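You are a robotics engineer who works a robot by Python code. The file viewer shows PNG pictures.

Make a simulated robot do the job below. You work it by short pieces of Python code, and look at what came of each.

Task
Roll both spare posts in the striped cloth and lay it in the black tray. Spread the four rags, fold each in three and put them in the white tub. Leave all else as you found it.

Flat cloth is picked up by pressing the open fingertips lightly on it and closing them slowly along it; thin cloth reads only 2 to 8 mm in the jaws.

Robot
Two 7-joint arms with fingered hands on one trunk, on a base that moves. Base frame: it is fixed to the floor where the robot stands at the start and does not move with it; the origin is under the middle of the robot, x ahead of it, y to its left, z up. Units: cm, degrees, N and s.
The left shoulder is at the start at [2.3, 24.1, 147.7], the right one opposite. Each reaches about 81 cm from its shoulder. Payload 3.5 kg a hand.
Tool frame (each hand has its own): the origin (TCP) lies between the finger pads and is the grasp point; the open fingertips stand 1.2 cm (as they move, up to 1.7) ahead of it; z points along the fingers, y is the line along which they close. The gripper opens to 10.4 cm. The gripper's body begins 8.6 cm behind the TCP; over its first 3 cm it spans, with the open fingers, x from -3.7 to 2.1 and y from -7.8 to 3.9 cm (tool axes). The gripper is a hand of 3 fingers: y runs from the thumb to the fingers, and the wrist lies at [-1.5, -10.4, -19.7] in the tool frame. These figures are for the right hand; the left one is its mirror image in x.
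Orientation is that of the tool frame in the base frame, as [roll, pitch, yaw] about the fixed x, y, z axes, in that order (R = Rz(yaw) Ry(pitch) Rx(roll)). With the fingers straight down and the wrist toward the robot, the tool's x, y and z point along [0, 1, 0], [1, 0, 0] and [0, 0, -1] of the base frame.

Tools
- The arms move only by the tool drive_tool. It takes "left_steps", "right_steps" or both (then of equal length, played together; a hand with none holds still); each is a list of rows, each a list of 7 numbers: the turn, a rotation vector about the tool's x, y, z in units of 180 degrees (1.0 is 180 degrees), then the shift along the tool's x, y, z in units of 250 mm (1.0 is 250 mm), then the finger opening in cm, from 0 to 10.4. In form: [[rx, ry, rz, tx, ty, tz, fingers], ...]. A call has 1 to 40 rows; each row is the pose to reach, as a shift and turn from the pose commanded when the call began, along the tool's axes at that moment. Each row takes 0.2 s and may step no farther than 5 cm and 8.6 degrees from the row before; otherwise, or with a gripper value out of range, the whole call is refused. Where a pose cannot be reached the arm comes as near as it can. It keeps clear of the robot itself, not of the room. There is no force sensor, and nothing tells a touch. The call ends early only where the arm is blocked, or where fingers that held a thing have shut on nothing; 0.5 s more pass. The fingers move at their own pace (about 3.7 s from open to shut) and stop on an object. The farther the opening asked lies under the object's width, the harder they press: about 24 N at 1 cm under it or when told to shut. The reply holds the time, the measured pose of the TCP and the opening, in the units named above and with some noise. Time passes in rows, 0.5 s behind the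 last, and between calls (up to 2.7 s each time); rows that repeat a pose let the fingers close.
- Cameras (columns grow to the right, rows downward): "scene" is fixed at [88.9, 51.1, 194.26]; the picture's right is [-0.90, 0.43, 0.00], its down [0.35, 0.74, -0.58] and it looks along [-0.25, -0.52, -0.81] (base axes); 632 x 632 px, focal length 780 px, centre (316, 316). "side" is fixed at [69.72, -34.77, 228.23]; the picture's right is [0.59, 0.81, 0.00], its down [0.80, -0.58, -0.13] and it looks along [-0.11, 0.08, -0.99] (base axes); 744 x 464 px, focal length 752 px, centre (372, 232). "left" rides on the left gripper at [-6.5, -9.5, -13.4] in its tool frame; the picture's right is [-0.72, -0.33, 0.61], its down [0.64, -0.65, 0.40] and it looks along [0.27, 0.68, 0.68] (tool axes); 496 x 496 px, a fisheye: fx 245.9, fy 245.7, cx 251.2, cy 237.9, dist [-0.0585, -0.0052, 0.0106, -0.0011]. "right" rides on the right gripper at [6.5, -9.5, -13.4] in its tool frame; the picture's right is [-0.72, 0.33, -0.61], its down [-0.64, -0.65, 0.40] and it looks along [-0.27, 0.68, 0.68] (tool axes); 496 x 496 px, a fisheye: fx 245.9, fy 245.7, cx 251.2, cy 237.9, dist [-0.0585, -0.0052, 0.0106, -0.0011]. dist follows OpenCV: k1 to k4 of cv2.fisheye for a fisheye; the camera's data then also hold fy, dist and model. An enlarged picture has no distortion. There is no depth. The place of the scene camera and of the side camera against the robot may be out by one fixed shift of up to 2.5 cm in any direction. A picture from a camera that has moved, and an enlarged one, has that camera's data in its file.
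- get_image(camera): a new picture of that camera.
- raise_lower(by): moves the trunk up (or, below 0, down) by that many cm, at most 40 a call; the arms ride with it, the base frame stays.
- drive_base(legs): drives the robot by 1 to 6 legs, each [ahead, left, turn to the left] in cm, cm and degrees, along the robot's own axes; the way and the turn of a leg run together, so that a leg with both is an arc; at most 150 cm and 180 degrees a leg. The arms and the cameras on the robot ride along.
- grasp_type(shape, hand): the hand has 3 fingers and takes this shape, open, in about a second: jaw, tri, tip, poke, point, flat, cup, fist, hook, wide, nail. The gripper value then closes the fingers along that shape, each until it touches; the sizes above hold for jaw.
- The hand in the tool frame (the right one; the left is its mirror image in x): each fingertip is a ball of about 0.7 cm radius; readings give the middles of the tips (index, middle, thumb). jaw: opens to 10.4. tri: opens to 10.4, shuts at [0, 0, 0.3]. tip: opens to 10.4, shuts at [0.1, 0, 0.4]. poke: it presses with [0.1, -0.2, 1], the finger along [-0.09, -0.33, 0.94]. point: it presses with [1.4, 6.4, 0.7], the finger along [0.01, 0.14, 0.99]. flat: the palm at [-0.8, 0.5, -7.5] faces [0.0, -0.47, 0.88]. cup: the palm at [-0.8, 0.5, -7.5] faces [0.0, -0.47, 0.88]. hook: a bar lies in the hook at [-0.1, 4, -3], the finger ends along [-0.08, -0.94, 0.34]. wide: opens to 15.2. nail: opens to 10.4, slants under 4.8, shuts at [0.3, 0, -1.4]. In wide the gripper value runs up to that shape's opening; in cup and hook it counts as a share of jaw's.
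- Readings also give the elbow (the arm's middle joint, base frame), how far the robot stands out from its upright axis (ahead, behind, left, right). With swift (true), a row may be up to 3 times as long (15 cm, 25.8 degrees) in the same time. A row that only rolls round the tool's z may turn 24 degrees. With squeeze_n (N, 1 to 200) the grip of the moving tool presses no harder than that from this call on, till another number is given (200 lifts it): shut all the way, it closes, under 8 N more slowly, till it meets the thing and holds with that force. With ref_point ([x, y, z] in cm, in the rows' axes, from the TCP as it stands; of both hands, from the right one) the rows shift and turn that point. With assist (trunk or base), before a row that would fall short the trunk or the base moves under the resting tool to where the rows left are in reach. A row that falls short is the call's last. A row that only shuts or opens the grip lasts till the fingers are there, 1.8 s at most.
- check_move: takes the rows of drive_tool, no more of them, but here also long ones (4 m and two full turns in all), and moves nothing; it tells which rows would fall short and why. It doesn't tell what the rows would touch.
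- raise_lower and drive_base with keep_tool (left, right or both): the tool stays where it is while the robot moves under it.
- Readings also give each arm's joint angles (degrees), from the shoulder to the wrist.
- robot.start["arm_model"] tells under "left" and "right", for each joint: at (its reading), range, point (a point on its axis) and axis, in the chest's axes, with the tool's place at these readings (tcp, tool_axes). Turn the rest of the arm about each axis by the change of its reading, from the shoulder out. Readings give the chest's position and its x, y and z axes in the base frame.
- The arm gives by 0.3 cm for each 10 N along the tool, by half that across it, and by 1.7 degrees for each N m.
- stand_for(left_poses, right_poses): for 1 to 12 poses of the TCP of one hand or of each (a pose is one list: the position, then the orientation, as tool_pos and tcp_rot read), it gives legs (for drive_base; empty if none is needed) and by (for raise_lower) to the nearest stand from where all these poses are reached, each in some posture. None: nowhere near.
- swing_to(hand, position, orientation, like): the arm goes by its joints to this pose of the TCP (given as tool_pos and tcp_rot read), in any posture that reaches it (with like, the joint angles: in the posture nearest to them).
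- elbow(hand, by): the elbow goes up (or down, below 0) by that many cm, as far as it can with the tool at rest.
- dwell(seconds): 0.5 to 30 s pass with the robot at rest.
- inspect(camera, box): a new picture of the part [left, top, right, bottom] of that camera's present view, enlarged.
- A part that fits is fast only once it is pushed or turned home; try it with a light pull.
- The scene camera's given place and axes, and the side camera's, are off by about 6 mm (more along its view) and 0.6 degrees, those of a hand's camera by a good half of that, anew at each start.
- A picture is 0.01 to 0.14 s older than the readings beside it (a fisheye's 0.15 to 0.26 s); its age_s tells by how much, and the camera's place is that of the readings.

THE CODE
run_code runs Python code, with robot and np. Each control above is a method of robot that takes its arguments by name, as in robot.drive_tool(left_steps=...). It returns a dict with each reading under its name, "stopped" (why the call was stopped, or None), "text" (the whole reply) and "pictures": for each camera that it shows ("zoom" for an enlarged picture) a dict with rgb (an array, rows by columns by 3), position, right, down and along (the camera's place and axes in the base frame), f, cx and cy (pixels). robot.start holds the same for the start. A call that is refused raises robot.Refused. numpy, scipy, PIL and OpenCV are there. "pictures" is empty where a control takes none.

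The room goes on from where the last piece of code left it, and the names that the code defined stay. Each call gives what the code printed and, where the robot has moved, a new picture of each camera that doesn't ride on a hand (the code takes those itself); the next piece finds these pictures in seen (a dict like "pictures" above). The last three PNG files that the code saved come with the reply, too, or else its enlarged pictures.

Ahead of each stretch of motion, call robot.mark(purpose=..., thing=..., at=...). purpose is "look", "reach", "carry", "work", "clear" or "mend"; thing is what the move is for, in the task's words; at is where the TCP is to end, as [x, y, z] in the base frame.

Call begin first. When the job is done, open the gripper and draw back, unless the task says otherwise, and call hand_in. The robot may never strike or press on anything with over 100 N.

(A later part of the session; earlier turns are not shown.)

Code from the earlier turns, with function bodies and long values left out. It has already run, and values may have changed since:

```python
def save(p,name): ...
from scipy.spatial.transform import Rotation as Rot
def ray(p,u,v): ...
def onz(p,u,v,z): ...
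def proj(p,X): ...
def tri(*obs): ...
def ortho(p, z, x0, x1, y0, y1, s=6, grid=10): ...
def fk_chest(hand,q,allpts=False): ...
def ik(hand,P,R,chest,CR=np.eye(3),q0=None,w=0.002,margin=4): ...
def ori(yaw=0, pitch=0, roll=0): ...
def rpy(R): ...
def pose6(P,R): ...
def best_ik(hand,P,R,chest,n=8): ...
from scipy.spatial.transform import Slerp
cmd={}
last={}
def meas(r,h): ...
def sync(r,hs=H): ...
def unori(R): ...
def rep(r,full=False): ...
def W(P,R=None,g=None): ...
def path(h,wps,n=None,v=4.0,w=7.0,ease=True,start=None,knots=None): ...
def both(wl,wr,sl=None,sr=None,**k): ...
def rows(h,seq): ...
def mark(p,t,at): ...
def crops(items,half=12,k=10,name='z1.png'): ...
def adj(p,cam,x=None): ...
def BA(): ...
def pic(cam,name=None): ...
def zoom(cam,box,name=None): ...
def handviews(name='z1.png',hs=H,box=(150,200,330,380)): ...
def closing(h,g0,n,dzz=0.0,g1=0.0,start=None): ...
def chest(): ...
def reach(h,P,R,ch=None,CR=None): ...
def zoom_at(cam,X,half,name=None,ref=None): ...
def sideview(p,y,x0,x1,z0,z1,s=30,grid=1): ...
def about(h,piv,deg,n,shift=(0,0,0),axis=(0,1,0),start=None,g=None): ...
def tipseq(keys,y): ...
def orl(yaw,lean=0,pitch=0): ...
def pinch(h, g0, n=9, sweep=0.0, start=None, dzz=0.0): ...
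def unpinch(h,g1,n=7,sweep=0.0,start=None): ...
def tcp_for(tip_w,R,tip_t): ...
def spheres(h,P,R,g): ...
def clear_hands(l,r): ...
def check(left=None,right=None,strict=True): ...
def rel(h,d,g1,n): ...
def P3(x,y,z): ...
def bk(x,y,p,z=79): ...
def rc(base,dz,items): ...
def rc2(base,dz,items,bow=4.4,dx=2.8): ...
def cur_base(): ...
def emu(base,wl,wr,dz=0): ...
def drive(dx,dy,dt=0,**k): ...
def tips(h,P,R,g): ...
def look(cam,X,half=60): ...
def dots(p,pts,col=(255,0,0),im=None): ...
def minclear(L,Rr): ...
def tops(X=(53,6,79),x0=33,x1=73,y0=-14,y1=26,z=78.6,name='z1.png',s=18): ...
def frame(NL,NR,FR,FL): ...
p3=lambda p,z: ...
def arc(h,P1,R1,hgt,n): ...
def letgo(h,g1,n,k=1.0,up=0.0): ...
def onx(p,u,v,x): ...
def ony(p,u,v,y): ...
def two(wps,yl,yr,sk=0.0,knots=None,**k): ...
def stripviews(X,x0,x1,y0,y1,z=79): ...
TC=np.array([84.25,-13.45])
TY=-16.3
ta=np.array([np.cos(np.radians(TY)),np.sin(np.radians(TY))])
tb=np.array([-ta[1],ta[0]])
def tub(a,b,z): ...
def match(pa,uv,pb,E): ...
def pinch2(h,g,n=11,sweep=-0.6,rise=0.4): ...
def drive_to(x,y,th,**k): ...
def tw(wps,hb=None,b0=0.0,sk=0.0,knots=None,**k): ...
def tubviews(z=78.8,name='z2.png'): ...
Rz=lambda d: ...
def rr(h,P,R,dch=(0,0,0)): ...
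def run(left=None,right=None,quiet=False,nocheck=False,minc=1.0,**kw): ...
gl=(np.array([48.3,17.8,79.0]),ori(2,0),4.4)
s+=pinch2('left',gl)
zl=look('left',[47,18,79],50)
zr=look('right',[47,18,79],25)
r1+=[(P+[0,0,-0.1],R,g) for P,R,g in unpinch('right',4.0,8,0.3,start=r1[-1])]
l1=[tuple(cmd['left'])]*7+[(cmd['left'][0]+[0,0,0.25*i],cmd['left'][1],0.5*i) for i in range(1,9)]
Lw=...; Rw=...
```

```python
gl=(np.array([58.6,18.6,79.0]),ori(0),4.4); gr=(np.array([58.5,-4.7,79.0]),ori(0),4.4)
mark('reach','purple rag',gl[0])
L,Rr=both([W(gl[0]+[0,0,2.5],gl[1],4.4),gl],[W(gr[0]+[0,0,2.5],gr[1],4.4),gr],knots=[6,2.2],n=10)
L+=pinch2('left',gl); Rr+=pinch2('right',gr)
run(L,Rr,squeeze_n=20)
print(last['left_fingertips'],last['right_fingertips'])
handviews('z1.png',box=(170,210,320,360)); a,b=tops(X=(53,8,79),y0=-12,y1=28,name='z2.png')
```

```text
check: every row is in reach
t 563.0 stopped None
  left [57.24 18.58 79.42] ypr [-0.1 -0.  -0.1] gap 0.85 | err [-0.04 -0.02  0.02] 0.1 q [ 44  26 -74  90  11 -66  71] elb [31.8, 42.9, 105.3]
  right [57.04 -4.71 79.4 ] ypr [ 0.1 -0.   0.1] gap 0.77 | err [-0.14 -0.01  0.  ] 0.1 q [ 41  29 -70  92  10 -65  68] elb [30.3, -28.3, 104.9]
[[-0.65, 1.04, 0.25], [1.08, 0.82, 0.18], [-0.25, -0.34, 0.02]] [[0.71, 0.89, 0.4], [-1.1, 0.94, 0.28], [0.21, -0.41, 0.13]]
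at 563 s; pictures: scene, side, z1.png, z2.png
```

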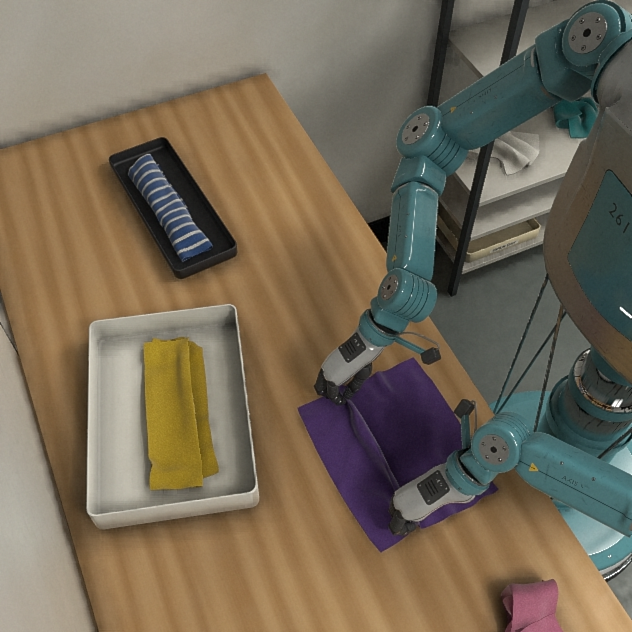

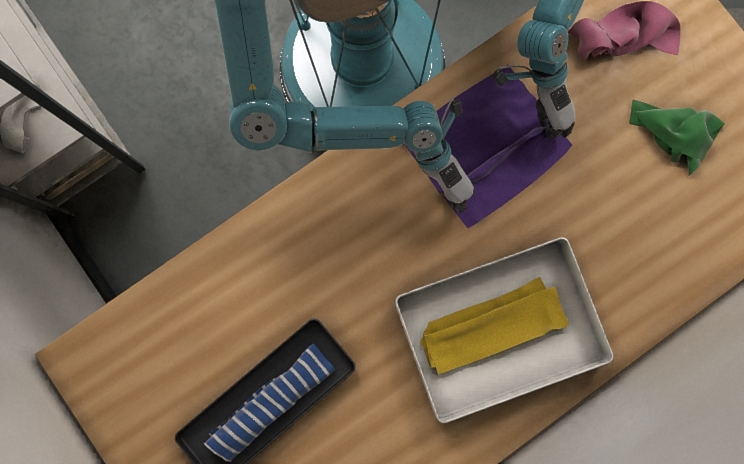

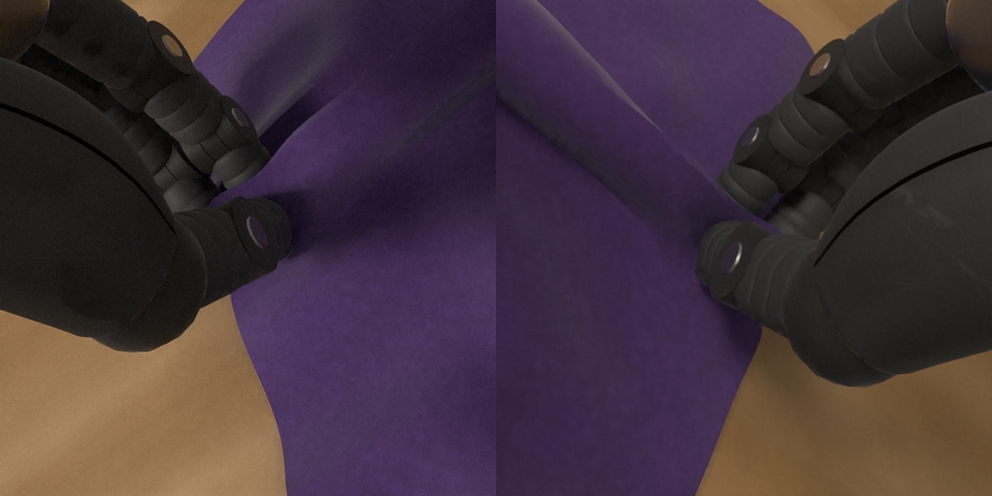

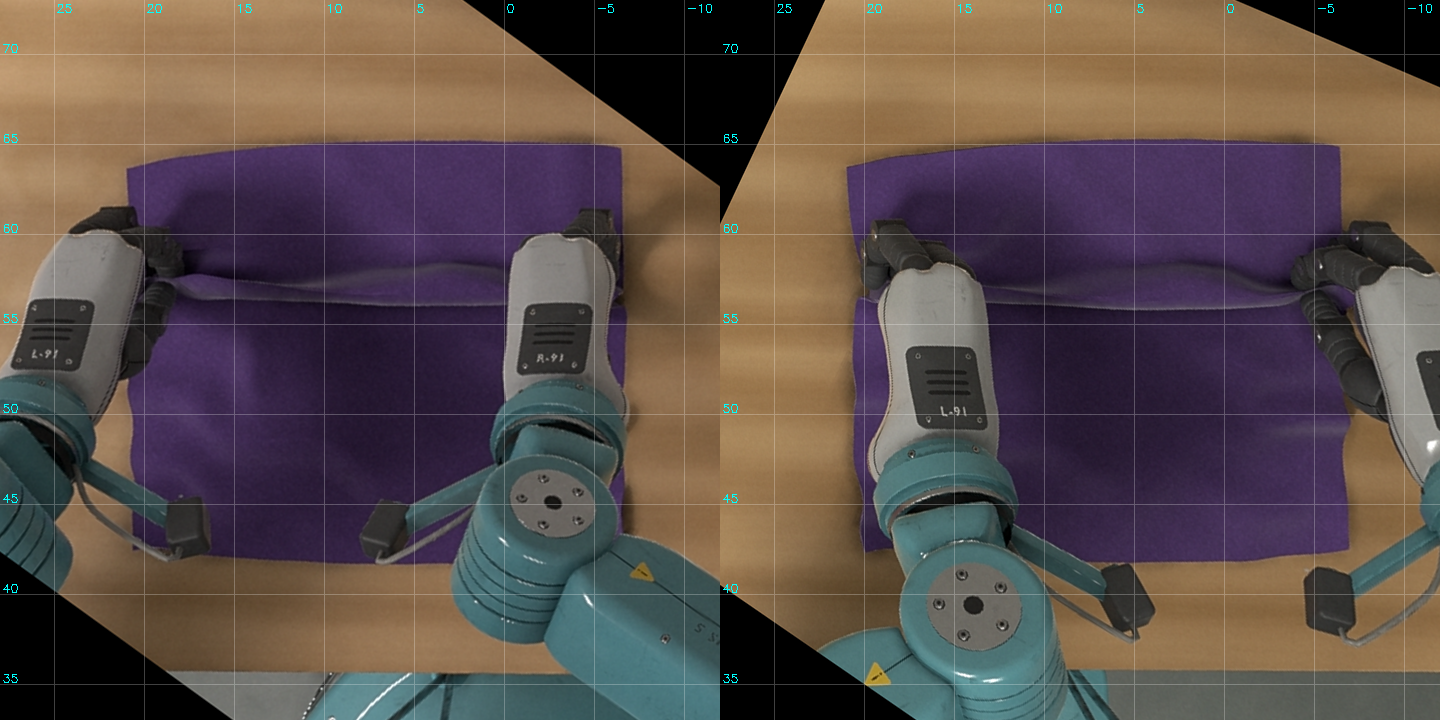

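```python
mark('work','purple rag (fold in three)',(43.6,18.6,80.5))
L=arc('left',(43.7,18.6,80.5),ori(0,10),5.2,14); Rr=arc('right',(43.7,-4.7,80.5),ori(0,10),5.2,14)
run(L,Rr)
a,b=tops(X=(50,7,79),x0=33,x1=63,y0=-12,y1=26,name='z2.png'); handviews('z1.png',box=(120,170,340,390))
```

```text
check: every row is in reach
t 567.1 stopped None
  left [43.66 18.62 80.52] ypr [-0.2  9.8  0.2] gap 0.5 | err [-0.04  0.02  0.02] 0.3 q [ 30  35 -83 117 -18 -81  87] elb [24.5, 47.1, 102.8]
  right [43.67 -4.7  80.51] ypr [ 0.1 10.1 -0.1] gap 0.48 | err [-0.03  0.    0.01] 0.2 q [ 25  39 -78 119 -20 -77  84] elb [22.3, -32.7, 102.99]
at 567 s; pictures: scene, side, z2.png, z1.png
```

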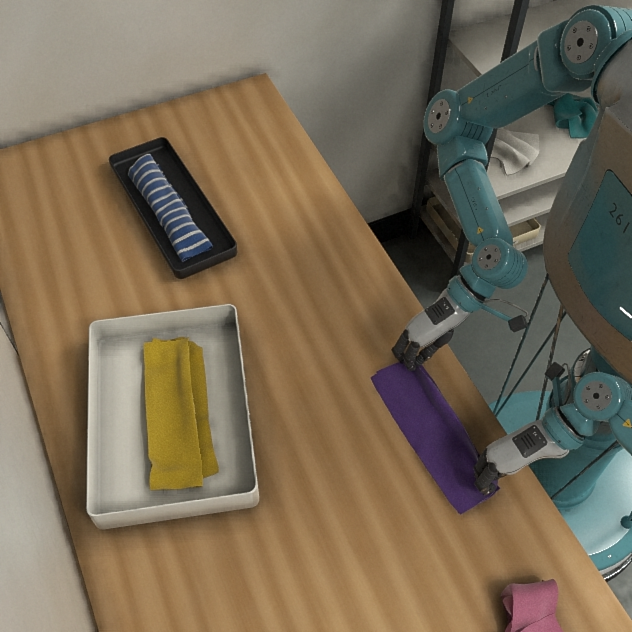

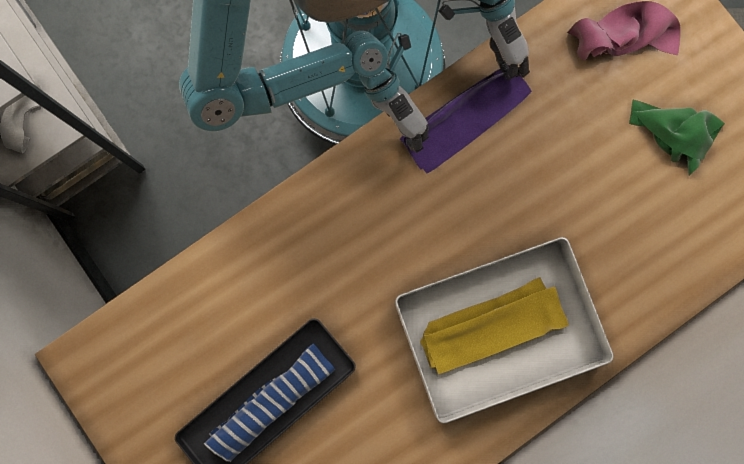

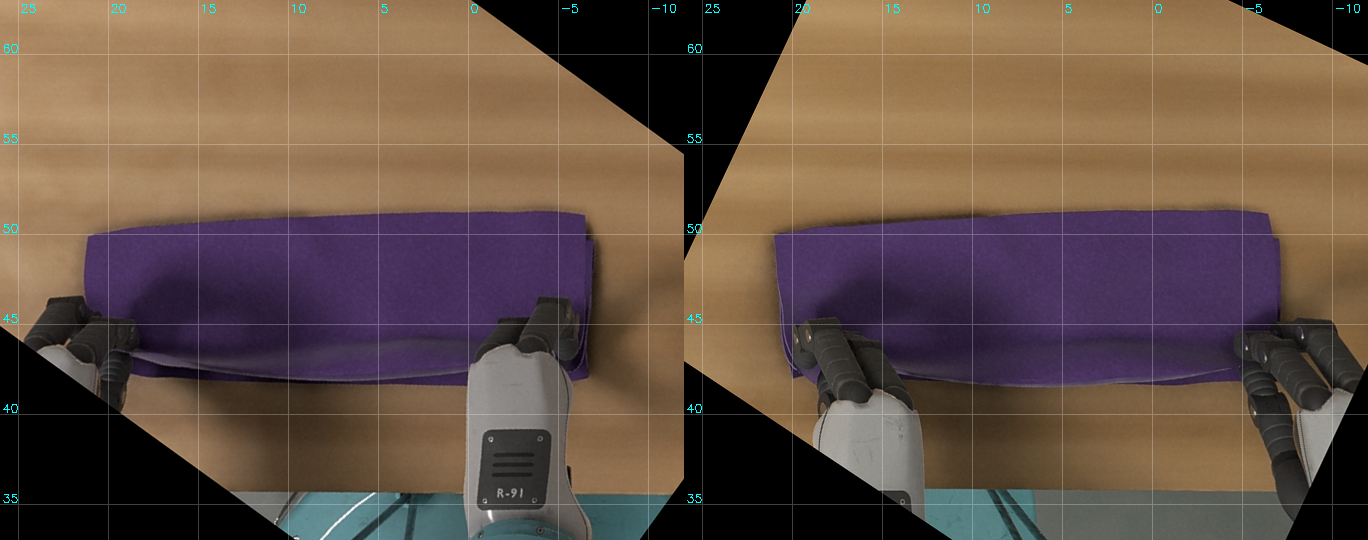

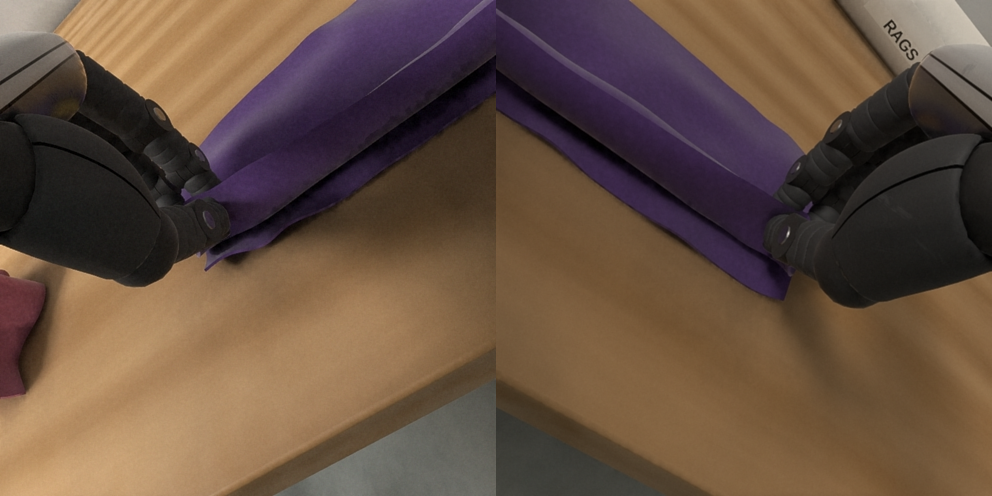

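```python
def ease(h,g1=1.8,n=4,k=0.6,dz=-0.45,pitch=5,yaw=0):
    P,R,_=cmd[h]; R1=ori(yaw,pitch); S=Slerp([0,1],Rot.from_matrix([R,R1])); yh=R[:,1]*[1,1,0]
    return [(P+yh*k*0.5*g1*u+[0,0,dz*u],S(u).as_matrix(),g1*u) for u in np.arange(1,n+1)/n]
run(ease('left'),ease('right'))
handviews('z1.png',box=(170,210,320,360)); a,b=tops(X=(50,7,79),x0=33,x1=63,y0=-12,y1=26,name='z2.png')
```

```text
check: every row is in reach
t 569.2 stopped None
  left [44.26 18.61 80.03] ypr [-0.2  4.8  0.1] gap 1.88 | err [ 0.03  0.01 -0.02] 0.3 q [ 32  35 -82 116 -10 -80  85] elb [25.7, 47.0, 103.3]
  right [44.21 -4.67 80.09] ypr [0.1 5.2 0.1] gap 1.9 | err [-0.02  0.03  0.04] 0.2 q [ 27  38 -76 118 -11 -76  82] elb [23.3, -32.5, 103.3]
at 569 s; pictures: scene, side, z1.png, z2.png
```

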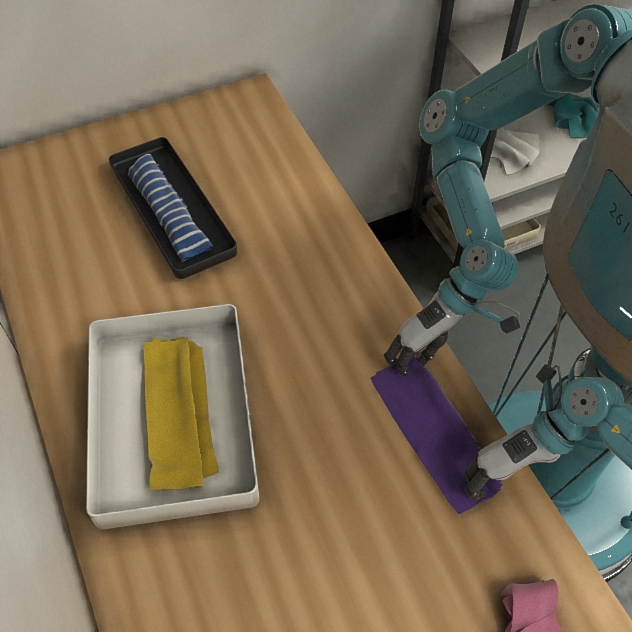

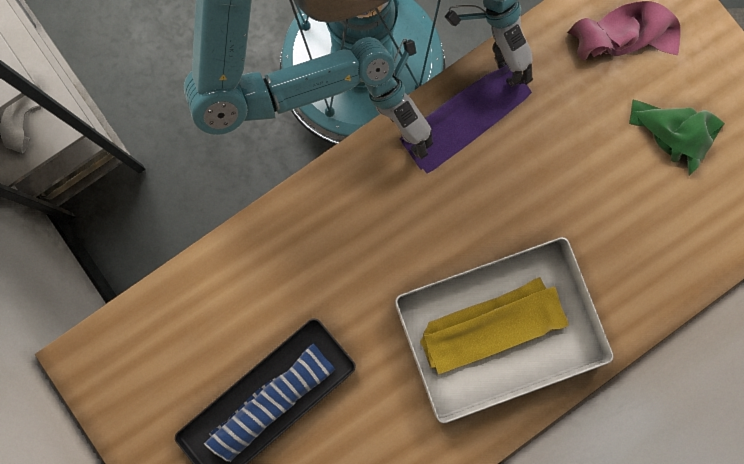

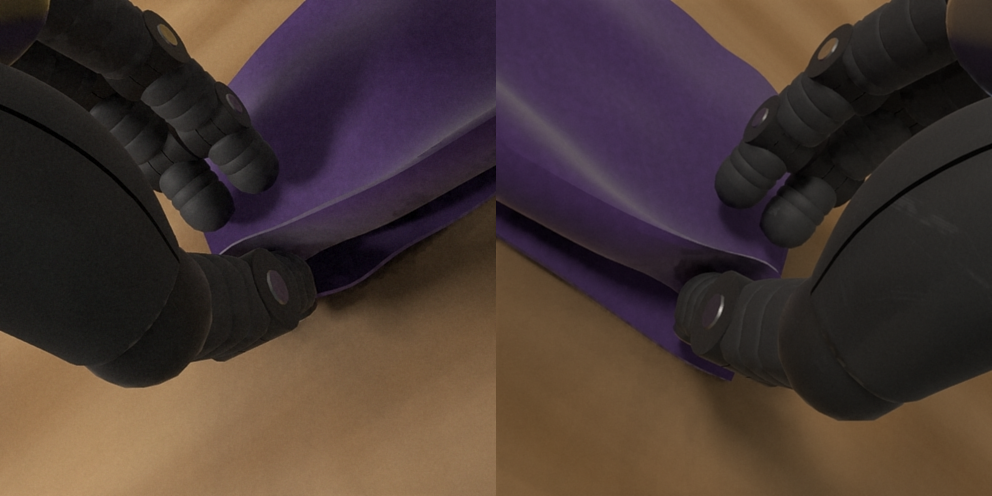

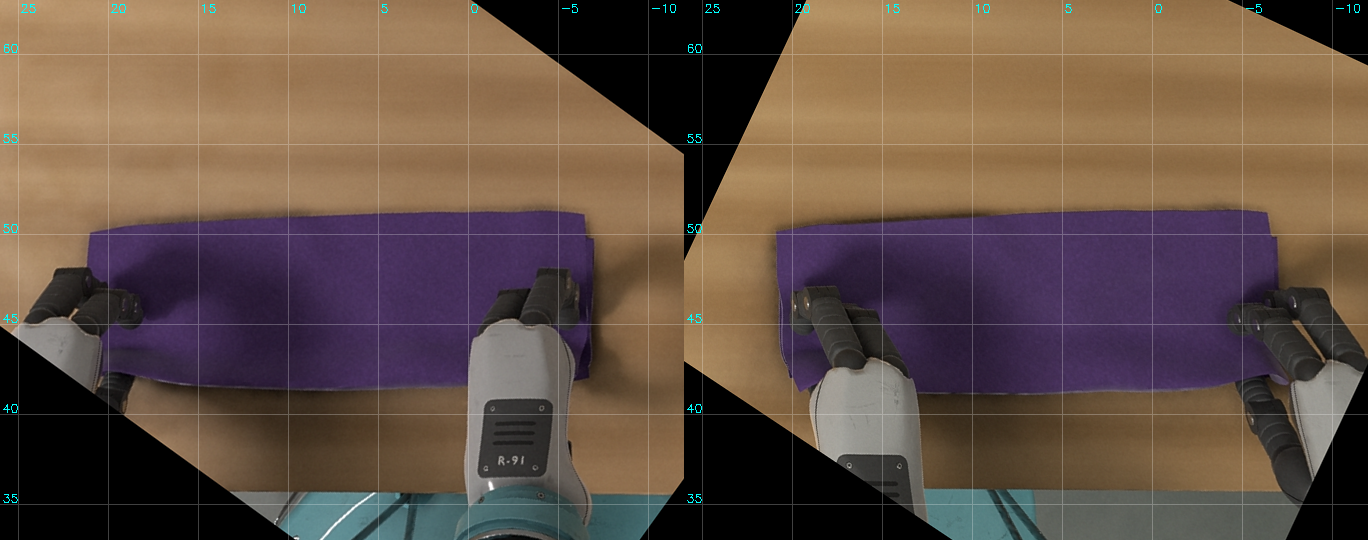

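```python
def reclose(h,g0=1.8,n=6,sweep=-0.6,dz=-0.15):
    P,R,_=cmd[h]; return pinch(h,g0,n,sweep,start=(P+[0,0,dz],R,g0))
mark('reach','purple rag',cmd['left'][0])
L=reclose('left'); Rr=reclose('right')
L+=[L[-1]]; Rr+=[Rr[-1]]
run(L,Rr,squeeze_n=20)
print(last['left_fingertips'],last['right_fingertips'])
handviews('z1.png',box=(170,210,320,360))
```

```text
check: every row is in reach
t 572.7 stopped None
  left [43.69 18.59 79.88] ypr [-0.2  4.9  0.1] gap 0.0 | err [-0.   -0.01 -0.02] 0.2 q [ 32  35 -82 116 -11 -80  85] elb [25.3, 47.0, 103.2]
  right [43.63 -4.64 79.94] ypr [0.1 5.2 0.2] gap 0.25 | err [-0.06  0.06  0.04] 0.3 q [ 26  38 -76 118 -12 -77  82] elb [23.0, -32.5, 103.2]
[[-0.79, 0.54, 0.55], [1.22, -0.11, 0.29], [-0.26, -0.74, 0.43]] [[0.53, 0.9, 0.29], [-1.12, 0.43, 0.17], [0.22, -0.41, 0.13]]
at 573 s; pictures: scene, side, z1.png
```

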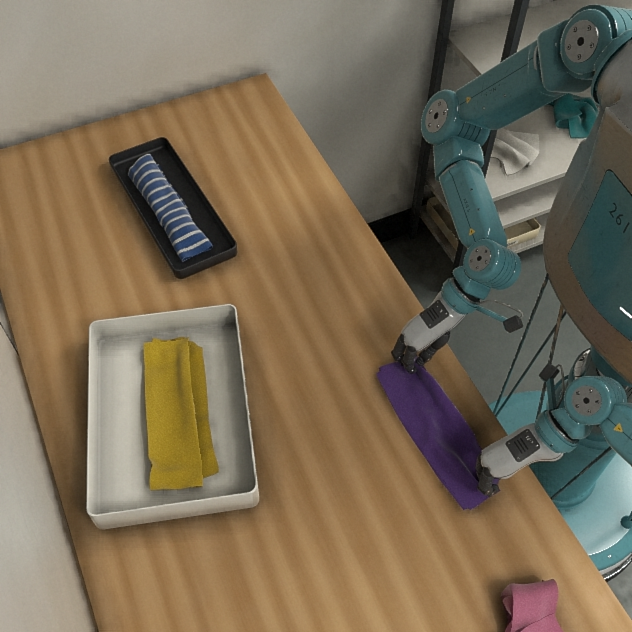

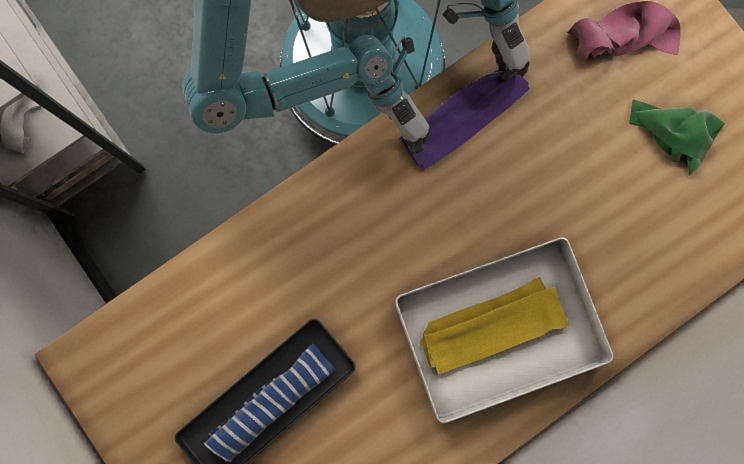

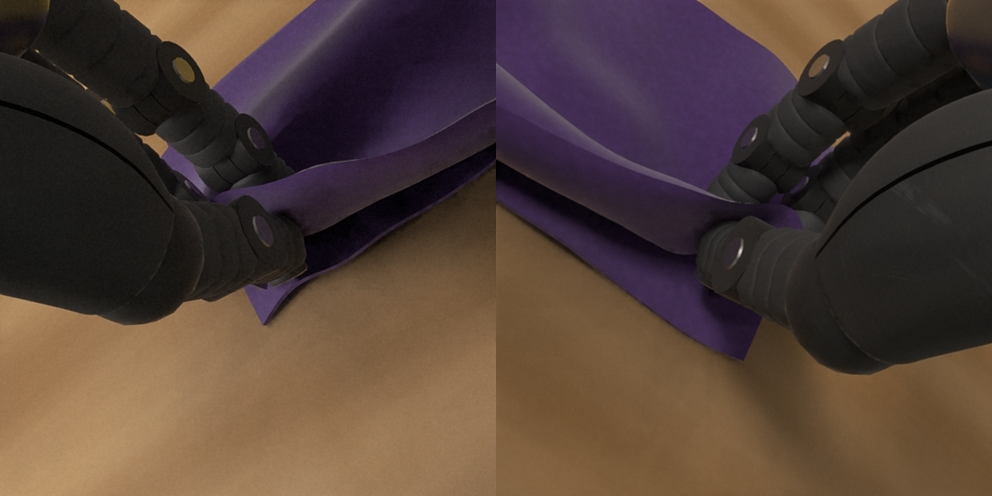

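```python
mark('carry','purple rag',tub(-3,11.7,82))
L,Rr=both([W((48,18.6,88),ori(0,8)),W((53,18.6,97),ori(0,12)),W((58,18.6,105.5),ori(0,16))],[W((48,-4.7,88),ori(0,8)),W((53,-4.7,97),ori(0,12)),W((58,-4.7,105.5),ori(0,16))],n=13)
run(L,Rr)
zs=zoom_at('scene',[58,7,96],100,'z1.png'); zd=zoom_at('side',[58,7,96],75,'z2.png')
zl=look('left',(58,3,95),120); zr=look('right',(58,11,95),120); save(np.hstack([zl['rgb'],zr['rgb']]),'z3.png')
```

```text
check: every row is in reach
t 575.7 stopped None
  left [ 58.03  18.57 105.52] ypr [-0.1 15.8  0.1] gap 0.0 | err [ 0.03 -0.03  0.02] 0.2 q [ 60  31 -62 124  16 -97  67] elb [36.1, 45.6, 112.2]
  right [ 57.92  -4.72 105.54] ypr [ 0.2 15.7 -0. ] gap 0.24 | err [-0.08 -0.02  0.04] 0.4 q [ 56  34 -57 126  16 -95  63] elb [34.5, -30.9, 111.2]
at 577 s; pictures: scene, side, z1.png, z2.png, z3.png
```

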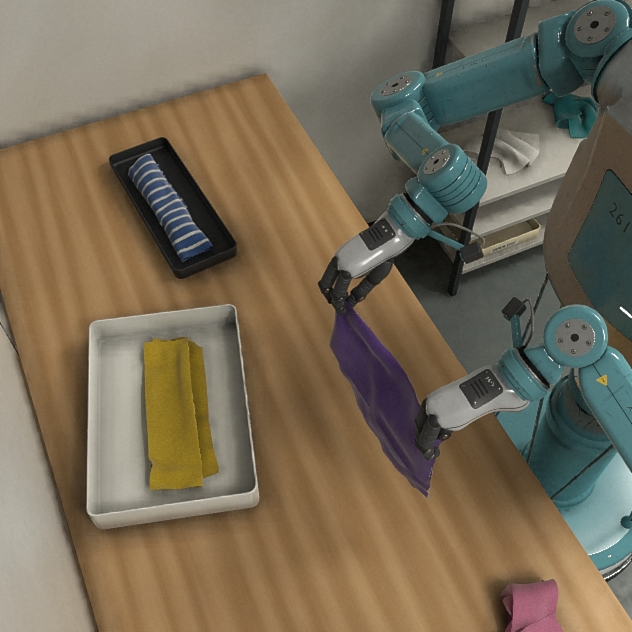

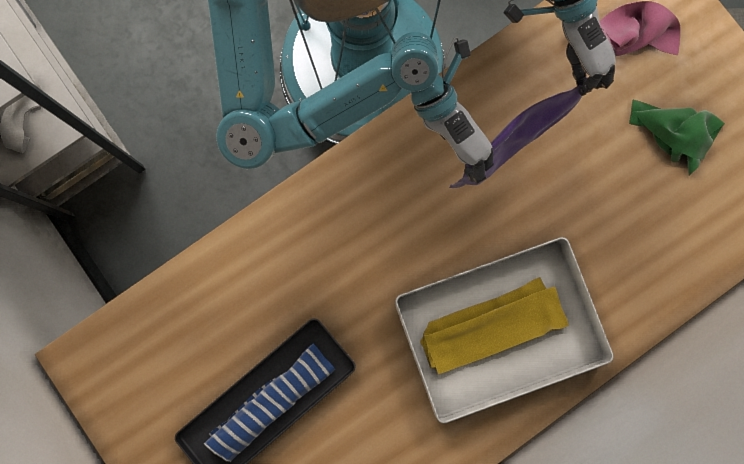

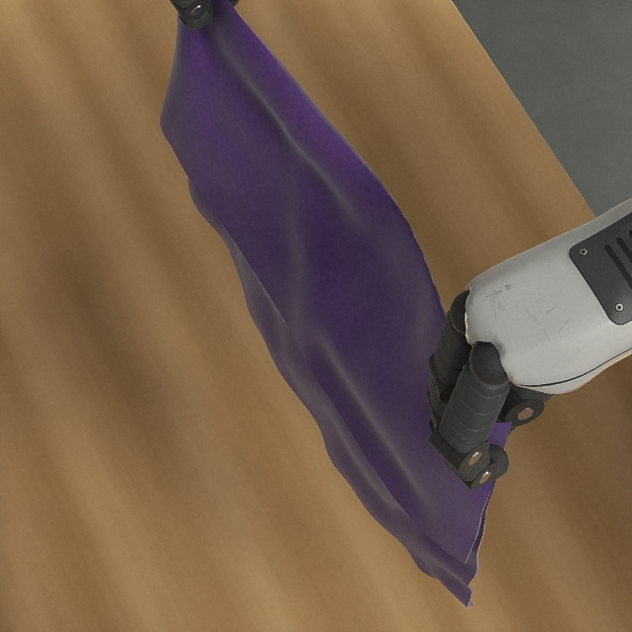

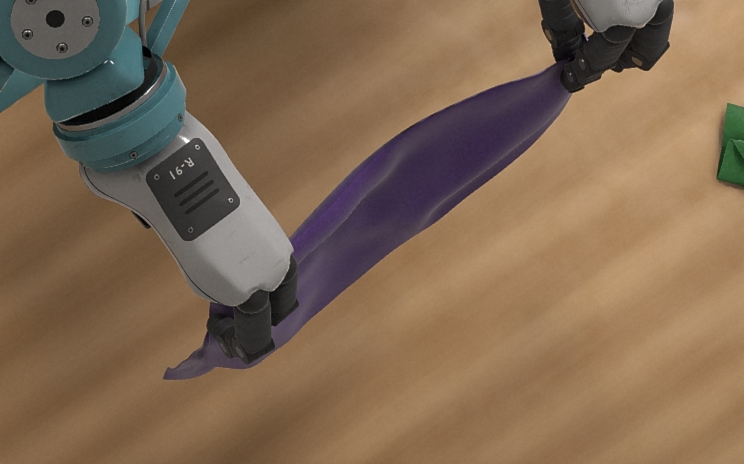

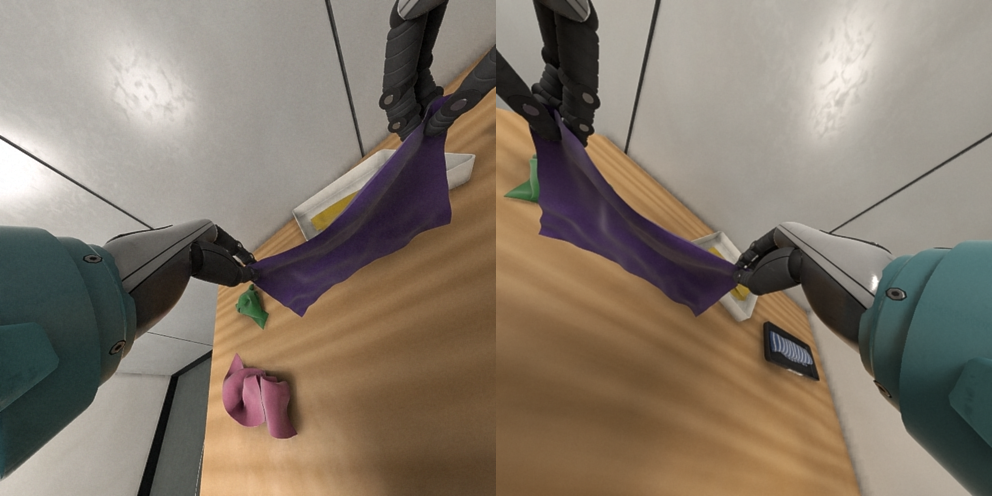

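```python
print('BL',tri((zs,472,606),(zl,303,317),(zr,44,235)))
print('BR',tri((zd,163,378),(zl,449,225),(zr,202,316)))
print('flap L',ony(zs,467,563,20.6),'flap R',ony(zs,161,122,-6.6))
ts,td=tubviews(79.6)
```

```text
BL (array([56.23, 19.66, 88.93]), [0.07, 0.19, 0.14])
BR (array([57.15, -6.86, 89.68]), [0.16, 0.25, 0.27])
flap L [58.19 20.6  97.49] flap R [59.04 -6.6  93.7 ]
at 577 s; pictures: z2.png
```

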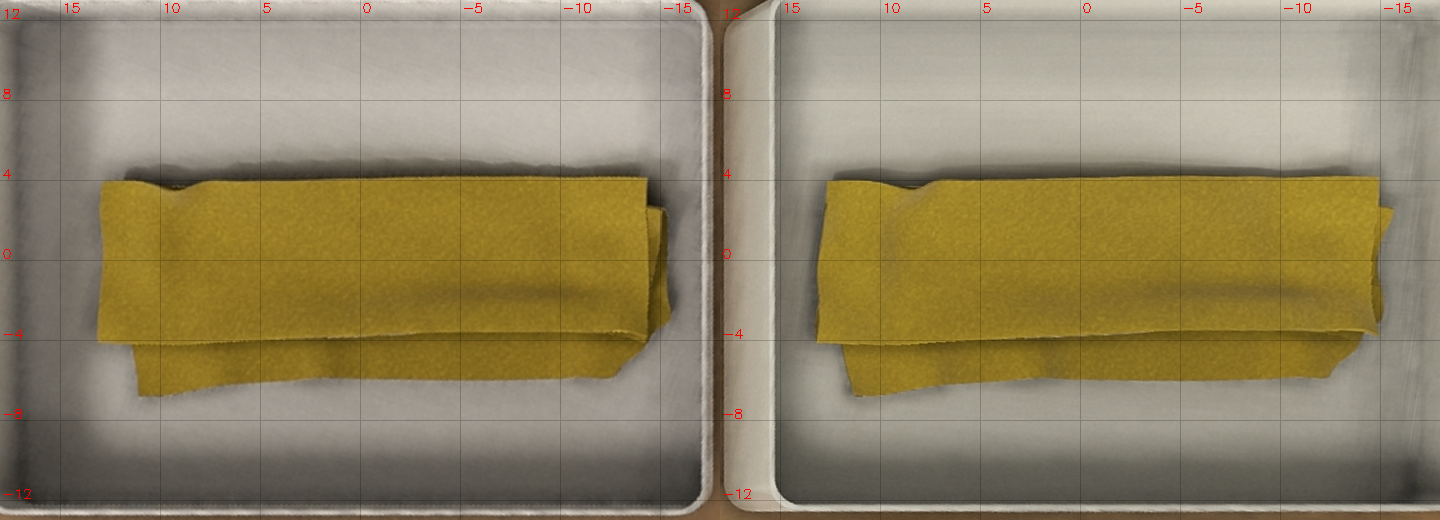

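```python
r=drive_to(17.5,-8,-8)
HB=11.65; B0=-0.6
wps=[(-8,101.5,16),(-3.4,97.6,16),(-1.6,96.0,17),(0.6,93.8,19),(4.2,89.3,24),(4.3,87.0,24),(1.3,86.0,22),(-1.0,84.6,20),(-2.3,82.2,18)]
L,Rr=tw(wps,b0=B0,knots=[3.5,2,1.1,1.3,2.2,1.1,1.3,1.2,1.3])
def rimclear(L,Rr):
    m=99
    for h,seq in (('left',L),('right',Rr)):
        for w in seq:
            S,rr=spheres(h,*w); A=(S[:,:2]-TC)@ta; B=(S[:,:2]-TC)@tb; dz=np.maximum(S[:,2]-84.7,0)
            m=min(m,(np.hypot(np.abs(A)-12.3,dz)-rr).min(),(np.hypot(np.abs(B)-17.3,dz)-rr).min())
    return round(m,2)
print(len(L),minclear(L,Rr),rimclear(L,Rr)); check(L,Rr,strict=False)
```

```text
t 579.4 stopped None
  left [ 68.04  -5.   105.49] ypr [-8.6 15.8  0.1] gap 0.0 | err [0. 0. 0.] 0.0 q [ 60  31 -62 124  16 -97  67] elb [50.3, 25.0, 112.2]
  right [ 64.5  -27.99 105.5 ] ypr [-8.3 15.8  0. ] gap 0.24 | err [0. 0. 0.] 0.0 q [ 56  34 -57 126  16 -95  63] elb [37.4, -50.5, 111.2]
[16.84, -8.08, -8.0]
15 (np.float64(5.3), array([ 56.,  -8., 116.]), array([ 54., -17., 116.])) 2.94
check: every row is in reach
at 580 s; pictures: scene, side
```

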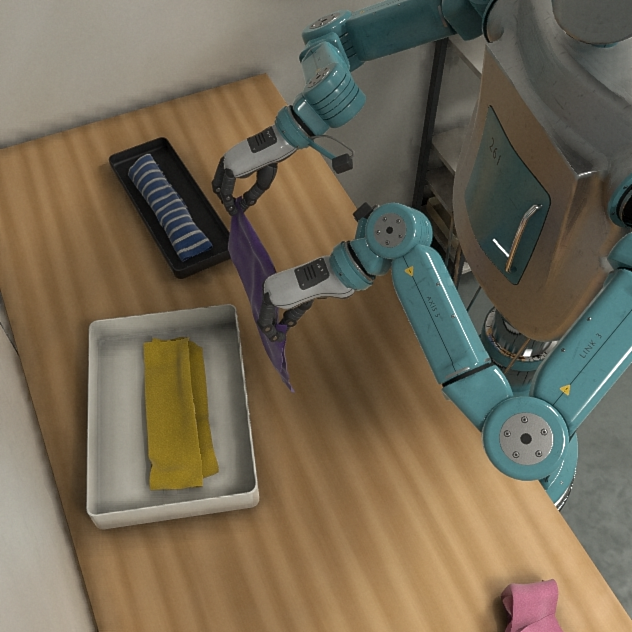

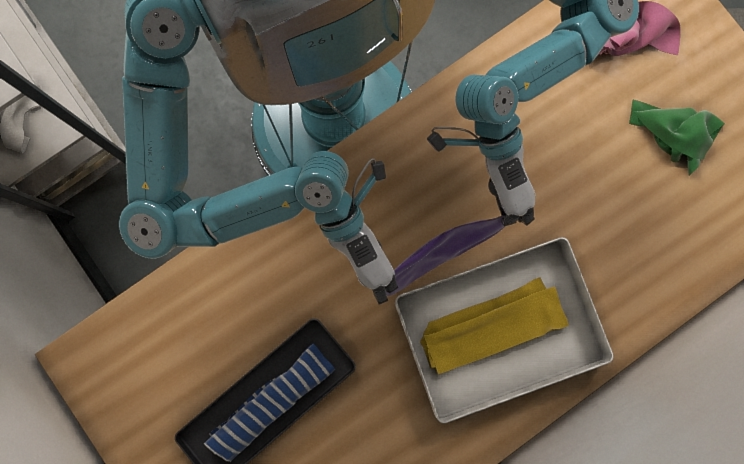

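```python
L,Rr=tw([(-9,102.8,16)]+wps[1:6],b0=B0,knots=[3.2,2.4,1.3,1.5,2.6,1.3],n=17)
run(L,Rr)
ts,td=tubviews(80.0)
save(np.hstack([look('left',tub(-2,6,80),90)['rgb'],look('right',tub(-2,-7,80),90)['rgb']]),'z3.png')
```

```text
check: every row is in reach
t 585.7 stopped None
  left [91.49 -3.99 87.02] ypr [-16.4  23.8   0.1] gap 0.0 | err [0.01 0.06 0.02] 0.2 q [ 60   8 -60  33  10 -17  47] elb [51.2, 13.3, 110.6]
  right [ 84.92 -26.36  87.03] ypr [-16.4  24.    0.2] gap 0.24 | err [-0.02  0.05  0.03] 0.2 q [ 58   1 -66  41 -13 -45  81] elb [43.4, -34.0, 109.4]
at 586 s; pictures: scene, side, z2.png, z3.png
```

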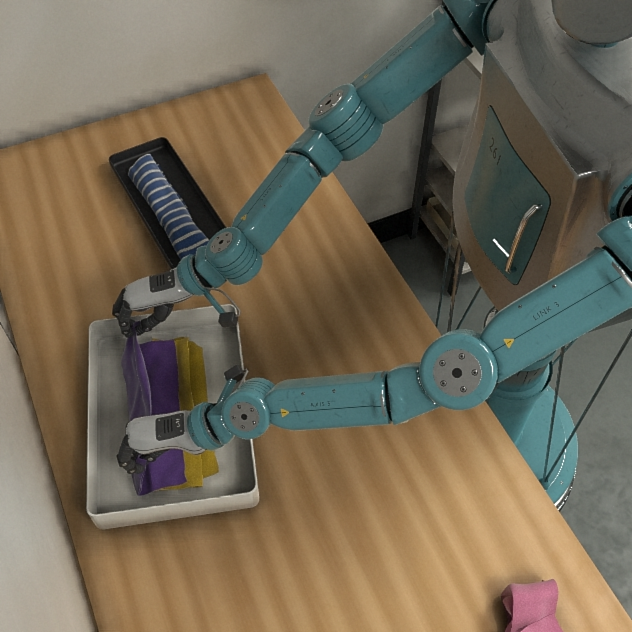

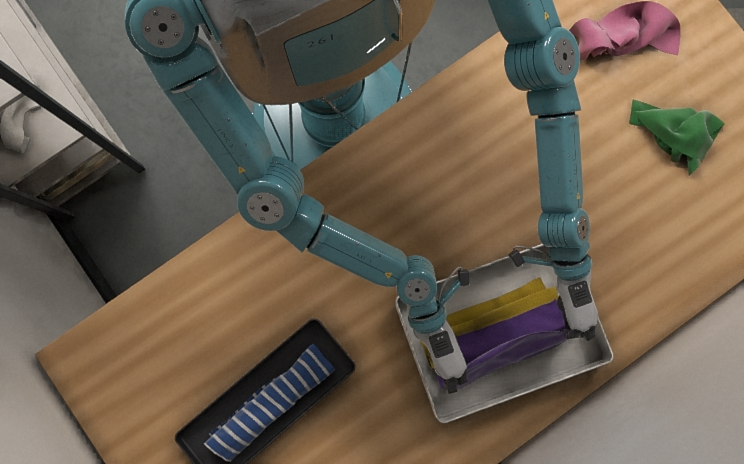

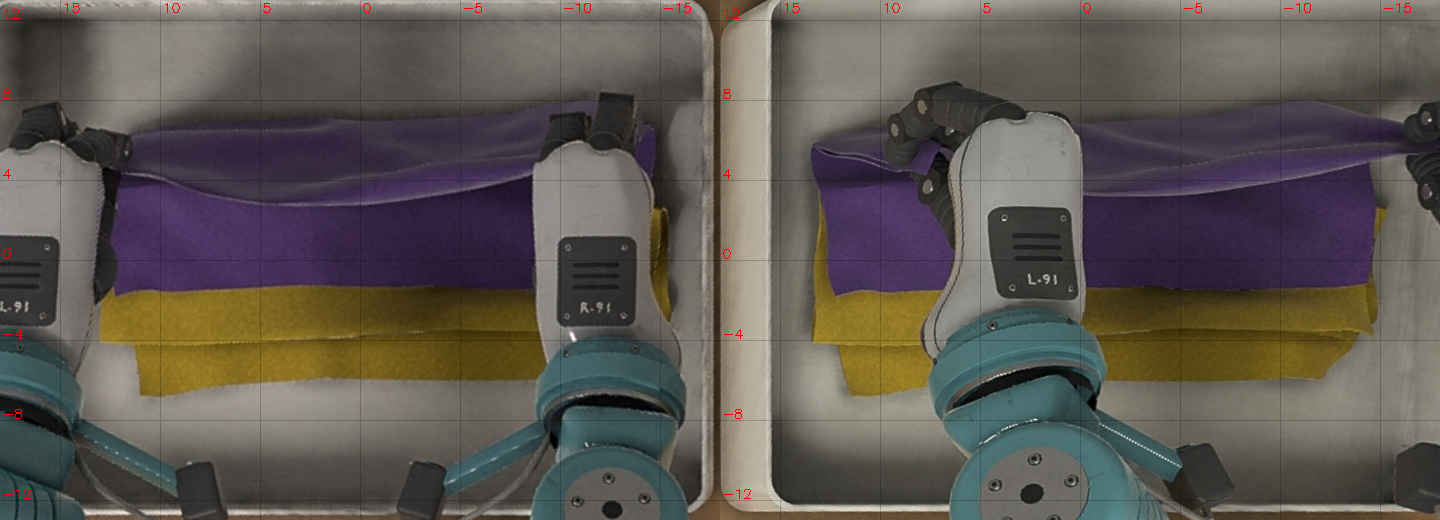

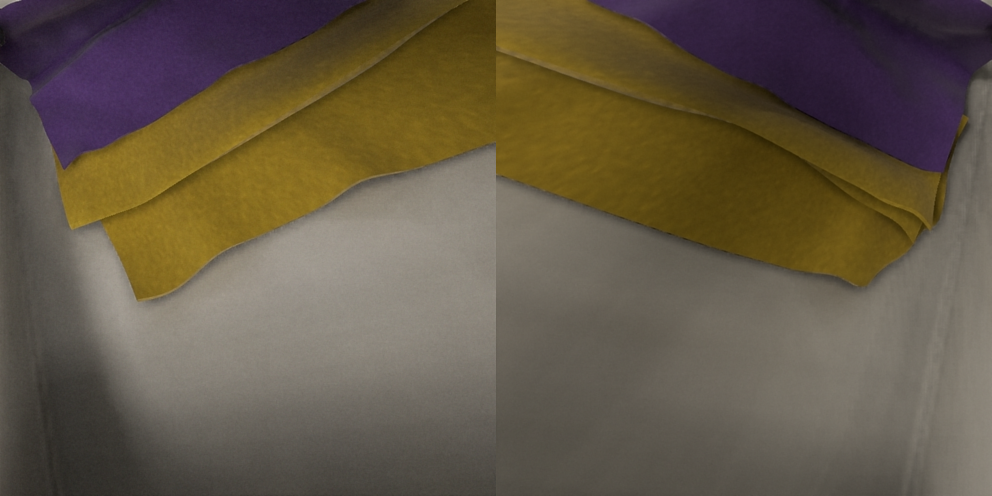

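```python
L,Rr=tw([(2.6,85.9,24),(0.8,84.1,22),(0.0,81.8,20)],b0=B0,knots=[1.3,1.3,1.4],n=8)
print(rimclear(L,Rr))
run(L,Rr)
ts,td=tubviews(80.5)
save(np.hstack([look('left',tub(1,7,81),90)['rgb'],look('right',tub(1,-8,81),90)['rgb']]),'z3.png')
```

```text
2.94
check: every row is in reach
t 587.8 stopped None
  left [87.3  -2.81 81.82] ypr [-16.2  20.2  -0.1] gap 0.0 | err [-0.05  0.03  0.02] 0.2 q [ 52  12 -57  42   4 -21  50] elb [48.9, 15.5, 107.3]
  right [ 80.84 -25.17  81.81] ypr [-16.3  20.1  -0. ] gap 0.24 | err [0.03 0.04 0.01] 0.1 q [ 52   2 -69  45 -14 -47  84] elb [41.6, -34.4, 107.1]
at 588 s; pictures: scene, side, z2.png, z3.png
```

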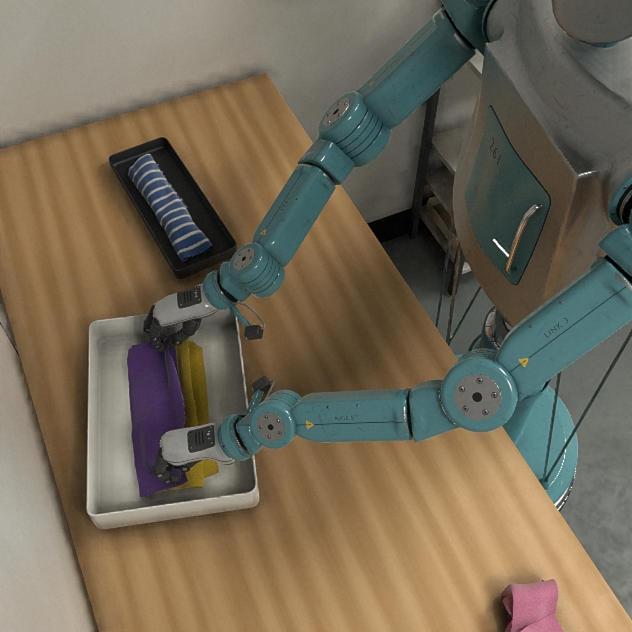

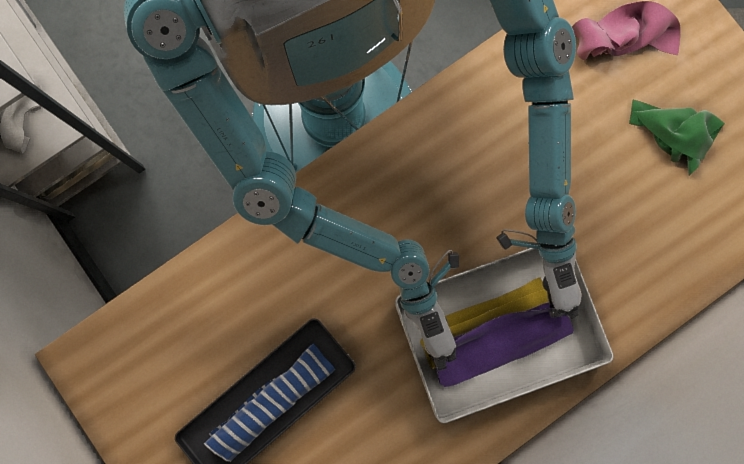

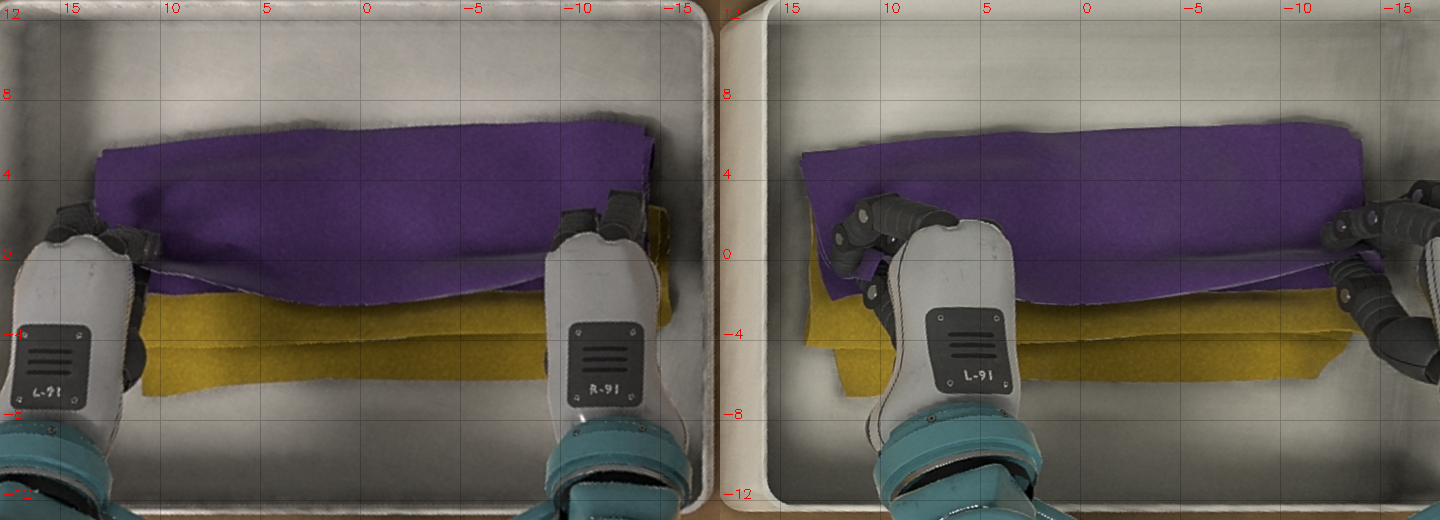

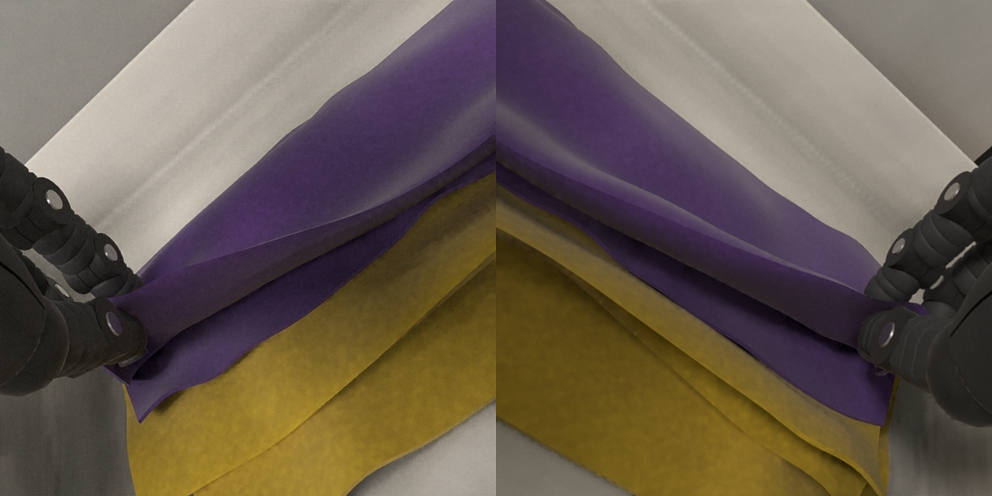

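```python
def release_tub(a,z,p,b0,sk=0.0):
    L=[];Rr=[]
    for u in np.arange(1,6)/5:
        for s,out in ((1,L),(-1,Rr)):
            out.append((tub(a+s*sk+0.2*u,b0+s*HB,z+0.55*u),ori(TY,p-6*u),2.8*u))
    L2,R2=both([W(tub(a+sk-1.5,b0+HB,z+1.1),ori(TY,p-8),3.4),W(tub(a-3,b0+HB,z+6),ori(TY,10),3.6),W(tub(-12,b0+HB+2,95),ori(TY+5,10),3.6)],
               [W(tub(a-sk-1.5,b0-HB,z+1.1),ori(TY,p-8),3.4),W(tub(a-3,b0-HB,z+6),ori(TY,10),3.6),W(tub(-14,b0-HB-2,95),ori(TY+5,10),3.6)],sl=L[-1],sr=Rr[-1],knots=[2,2.2,4],n=10)
    return L+L2,Rr+R2
L,Rr=release_tub(0.0,81.8,20,B0)
print(rimclear(L,Rr))
mark('clear','purple rag',L[-1][0])
run(L,Rr)
ts,td=tubviews(80.5); save(ts,'z1.png')
save(np.hstack([look('left',tub(2,3,81),80)['rgb'],look('right',tub(2,-4,81),80)['rgb']]),'z3.png')
```

```text
2.94
check: every row is in reach
t 591.5 stopped None
  left [76.37  2.49 95.02] ypr [-11.2  10.1   0.1] gap 3.57 | err [-0.03  0.05  0.02] 0.2 q [ 54  41 -62 102  23 -66  56] elb [47.4, 29.7, 111.6]
  right [ 66.84 -23.2   94.99] ypr [-11.3  10.2   0.1] gap 3.57 | err [ 0.03 -0.   -0.01] 0.2 q [ 50  24 -65 108   8 -88  69] elb [38.3, -45.2, 107.4]
at 591 s; pictures: scene, side, z2.png, z1.png, z3.png
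```

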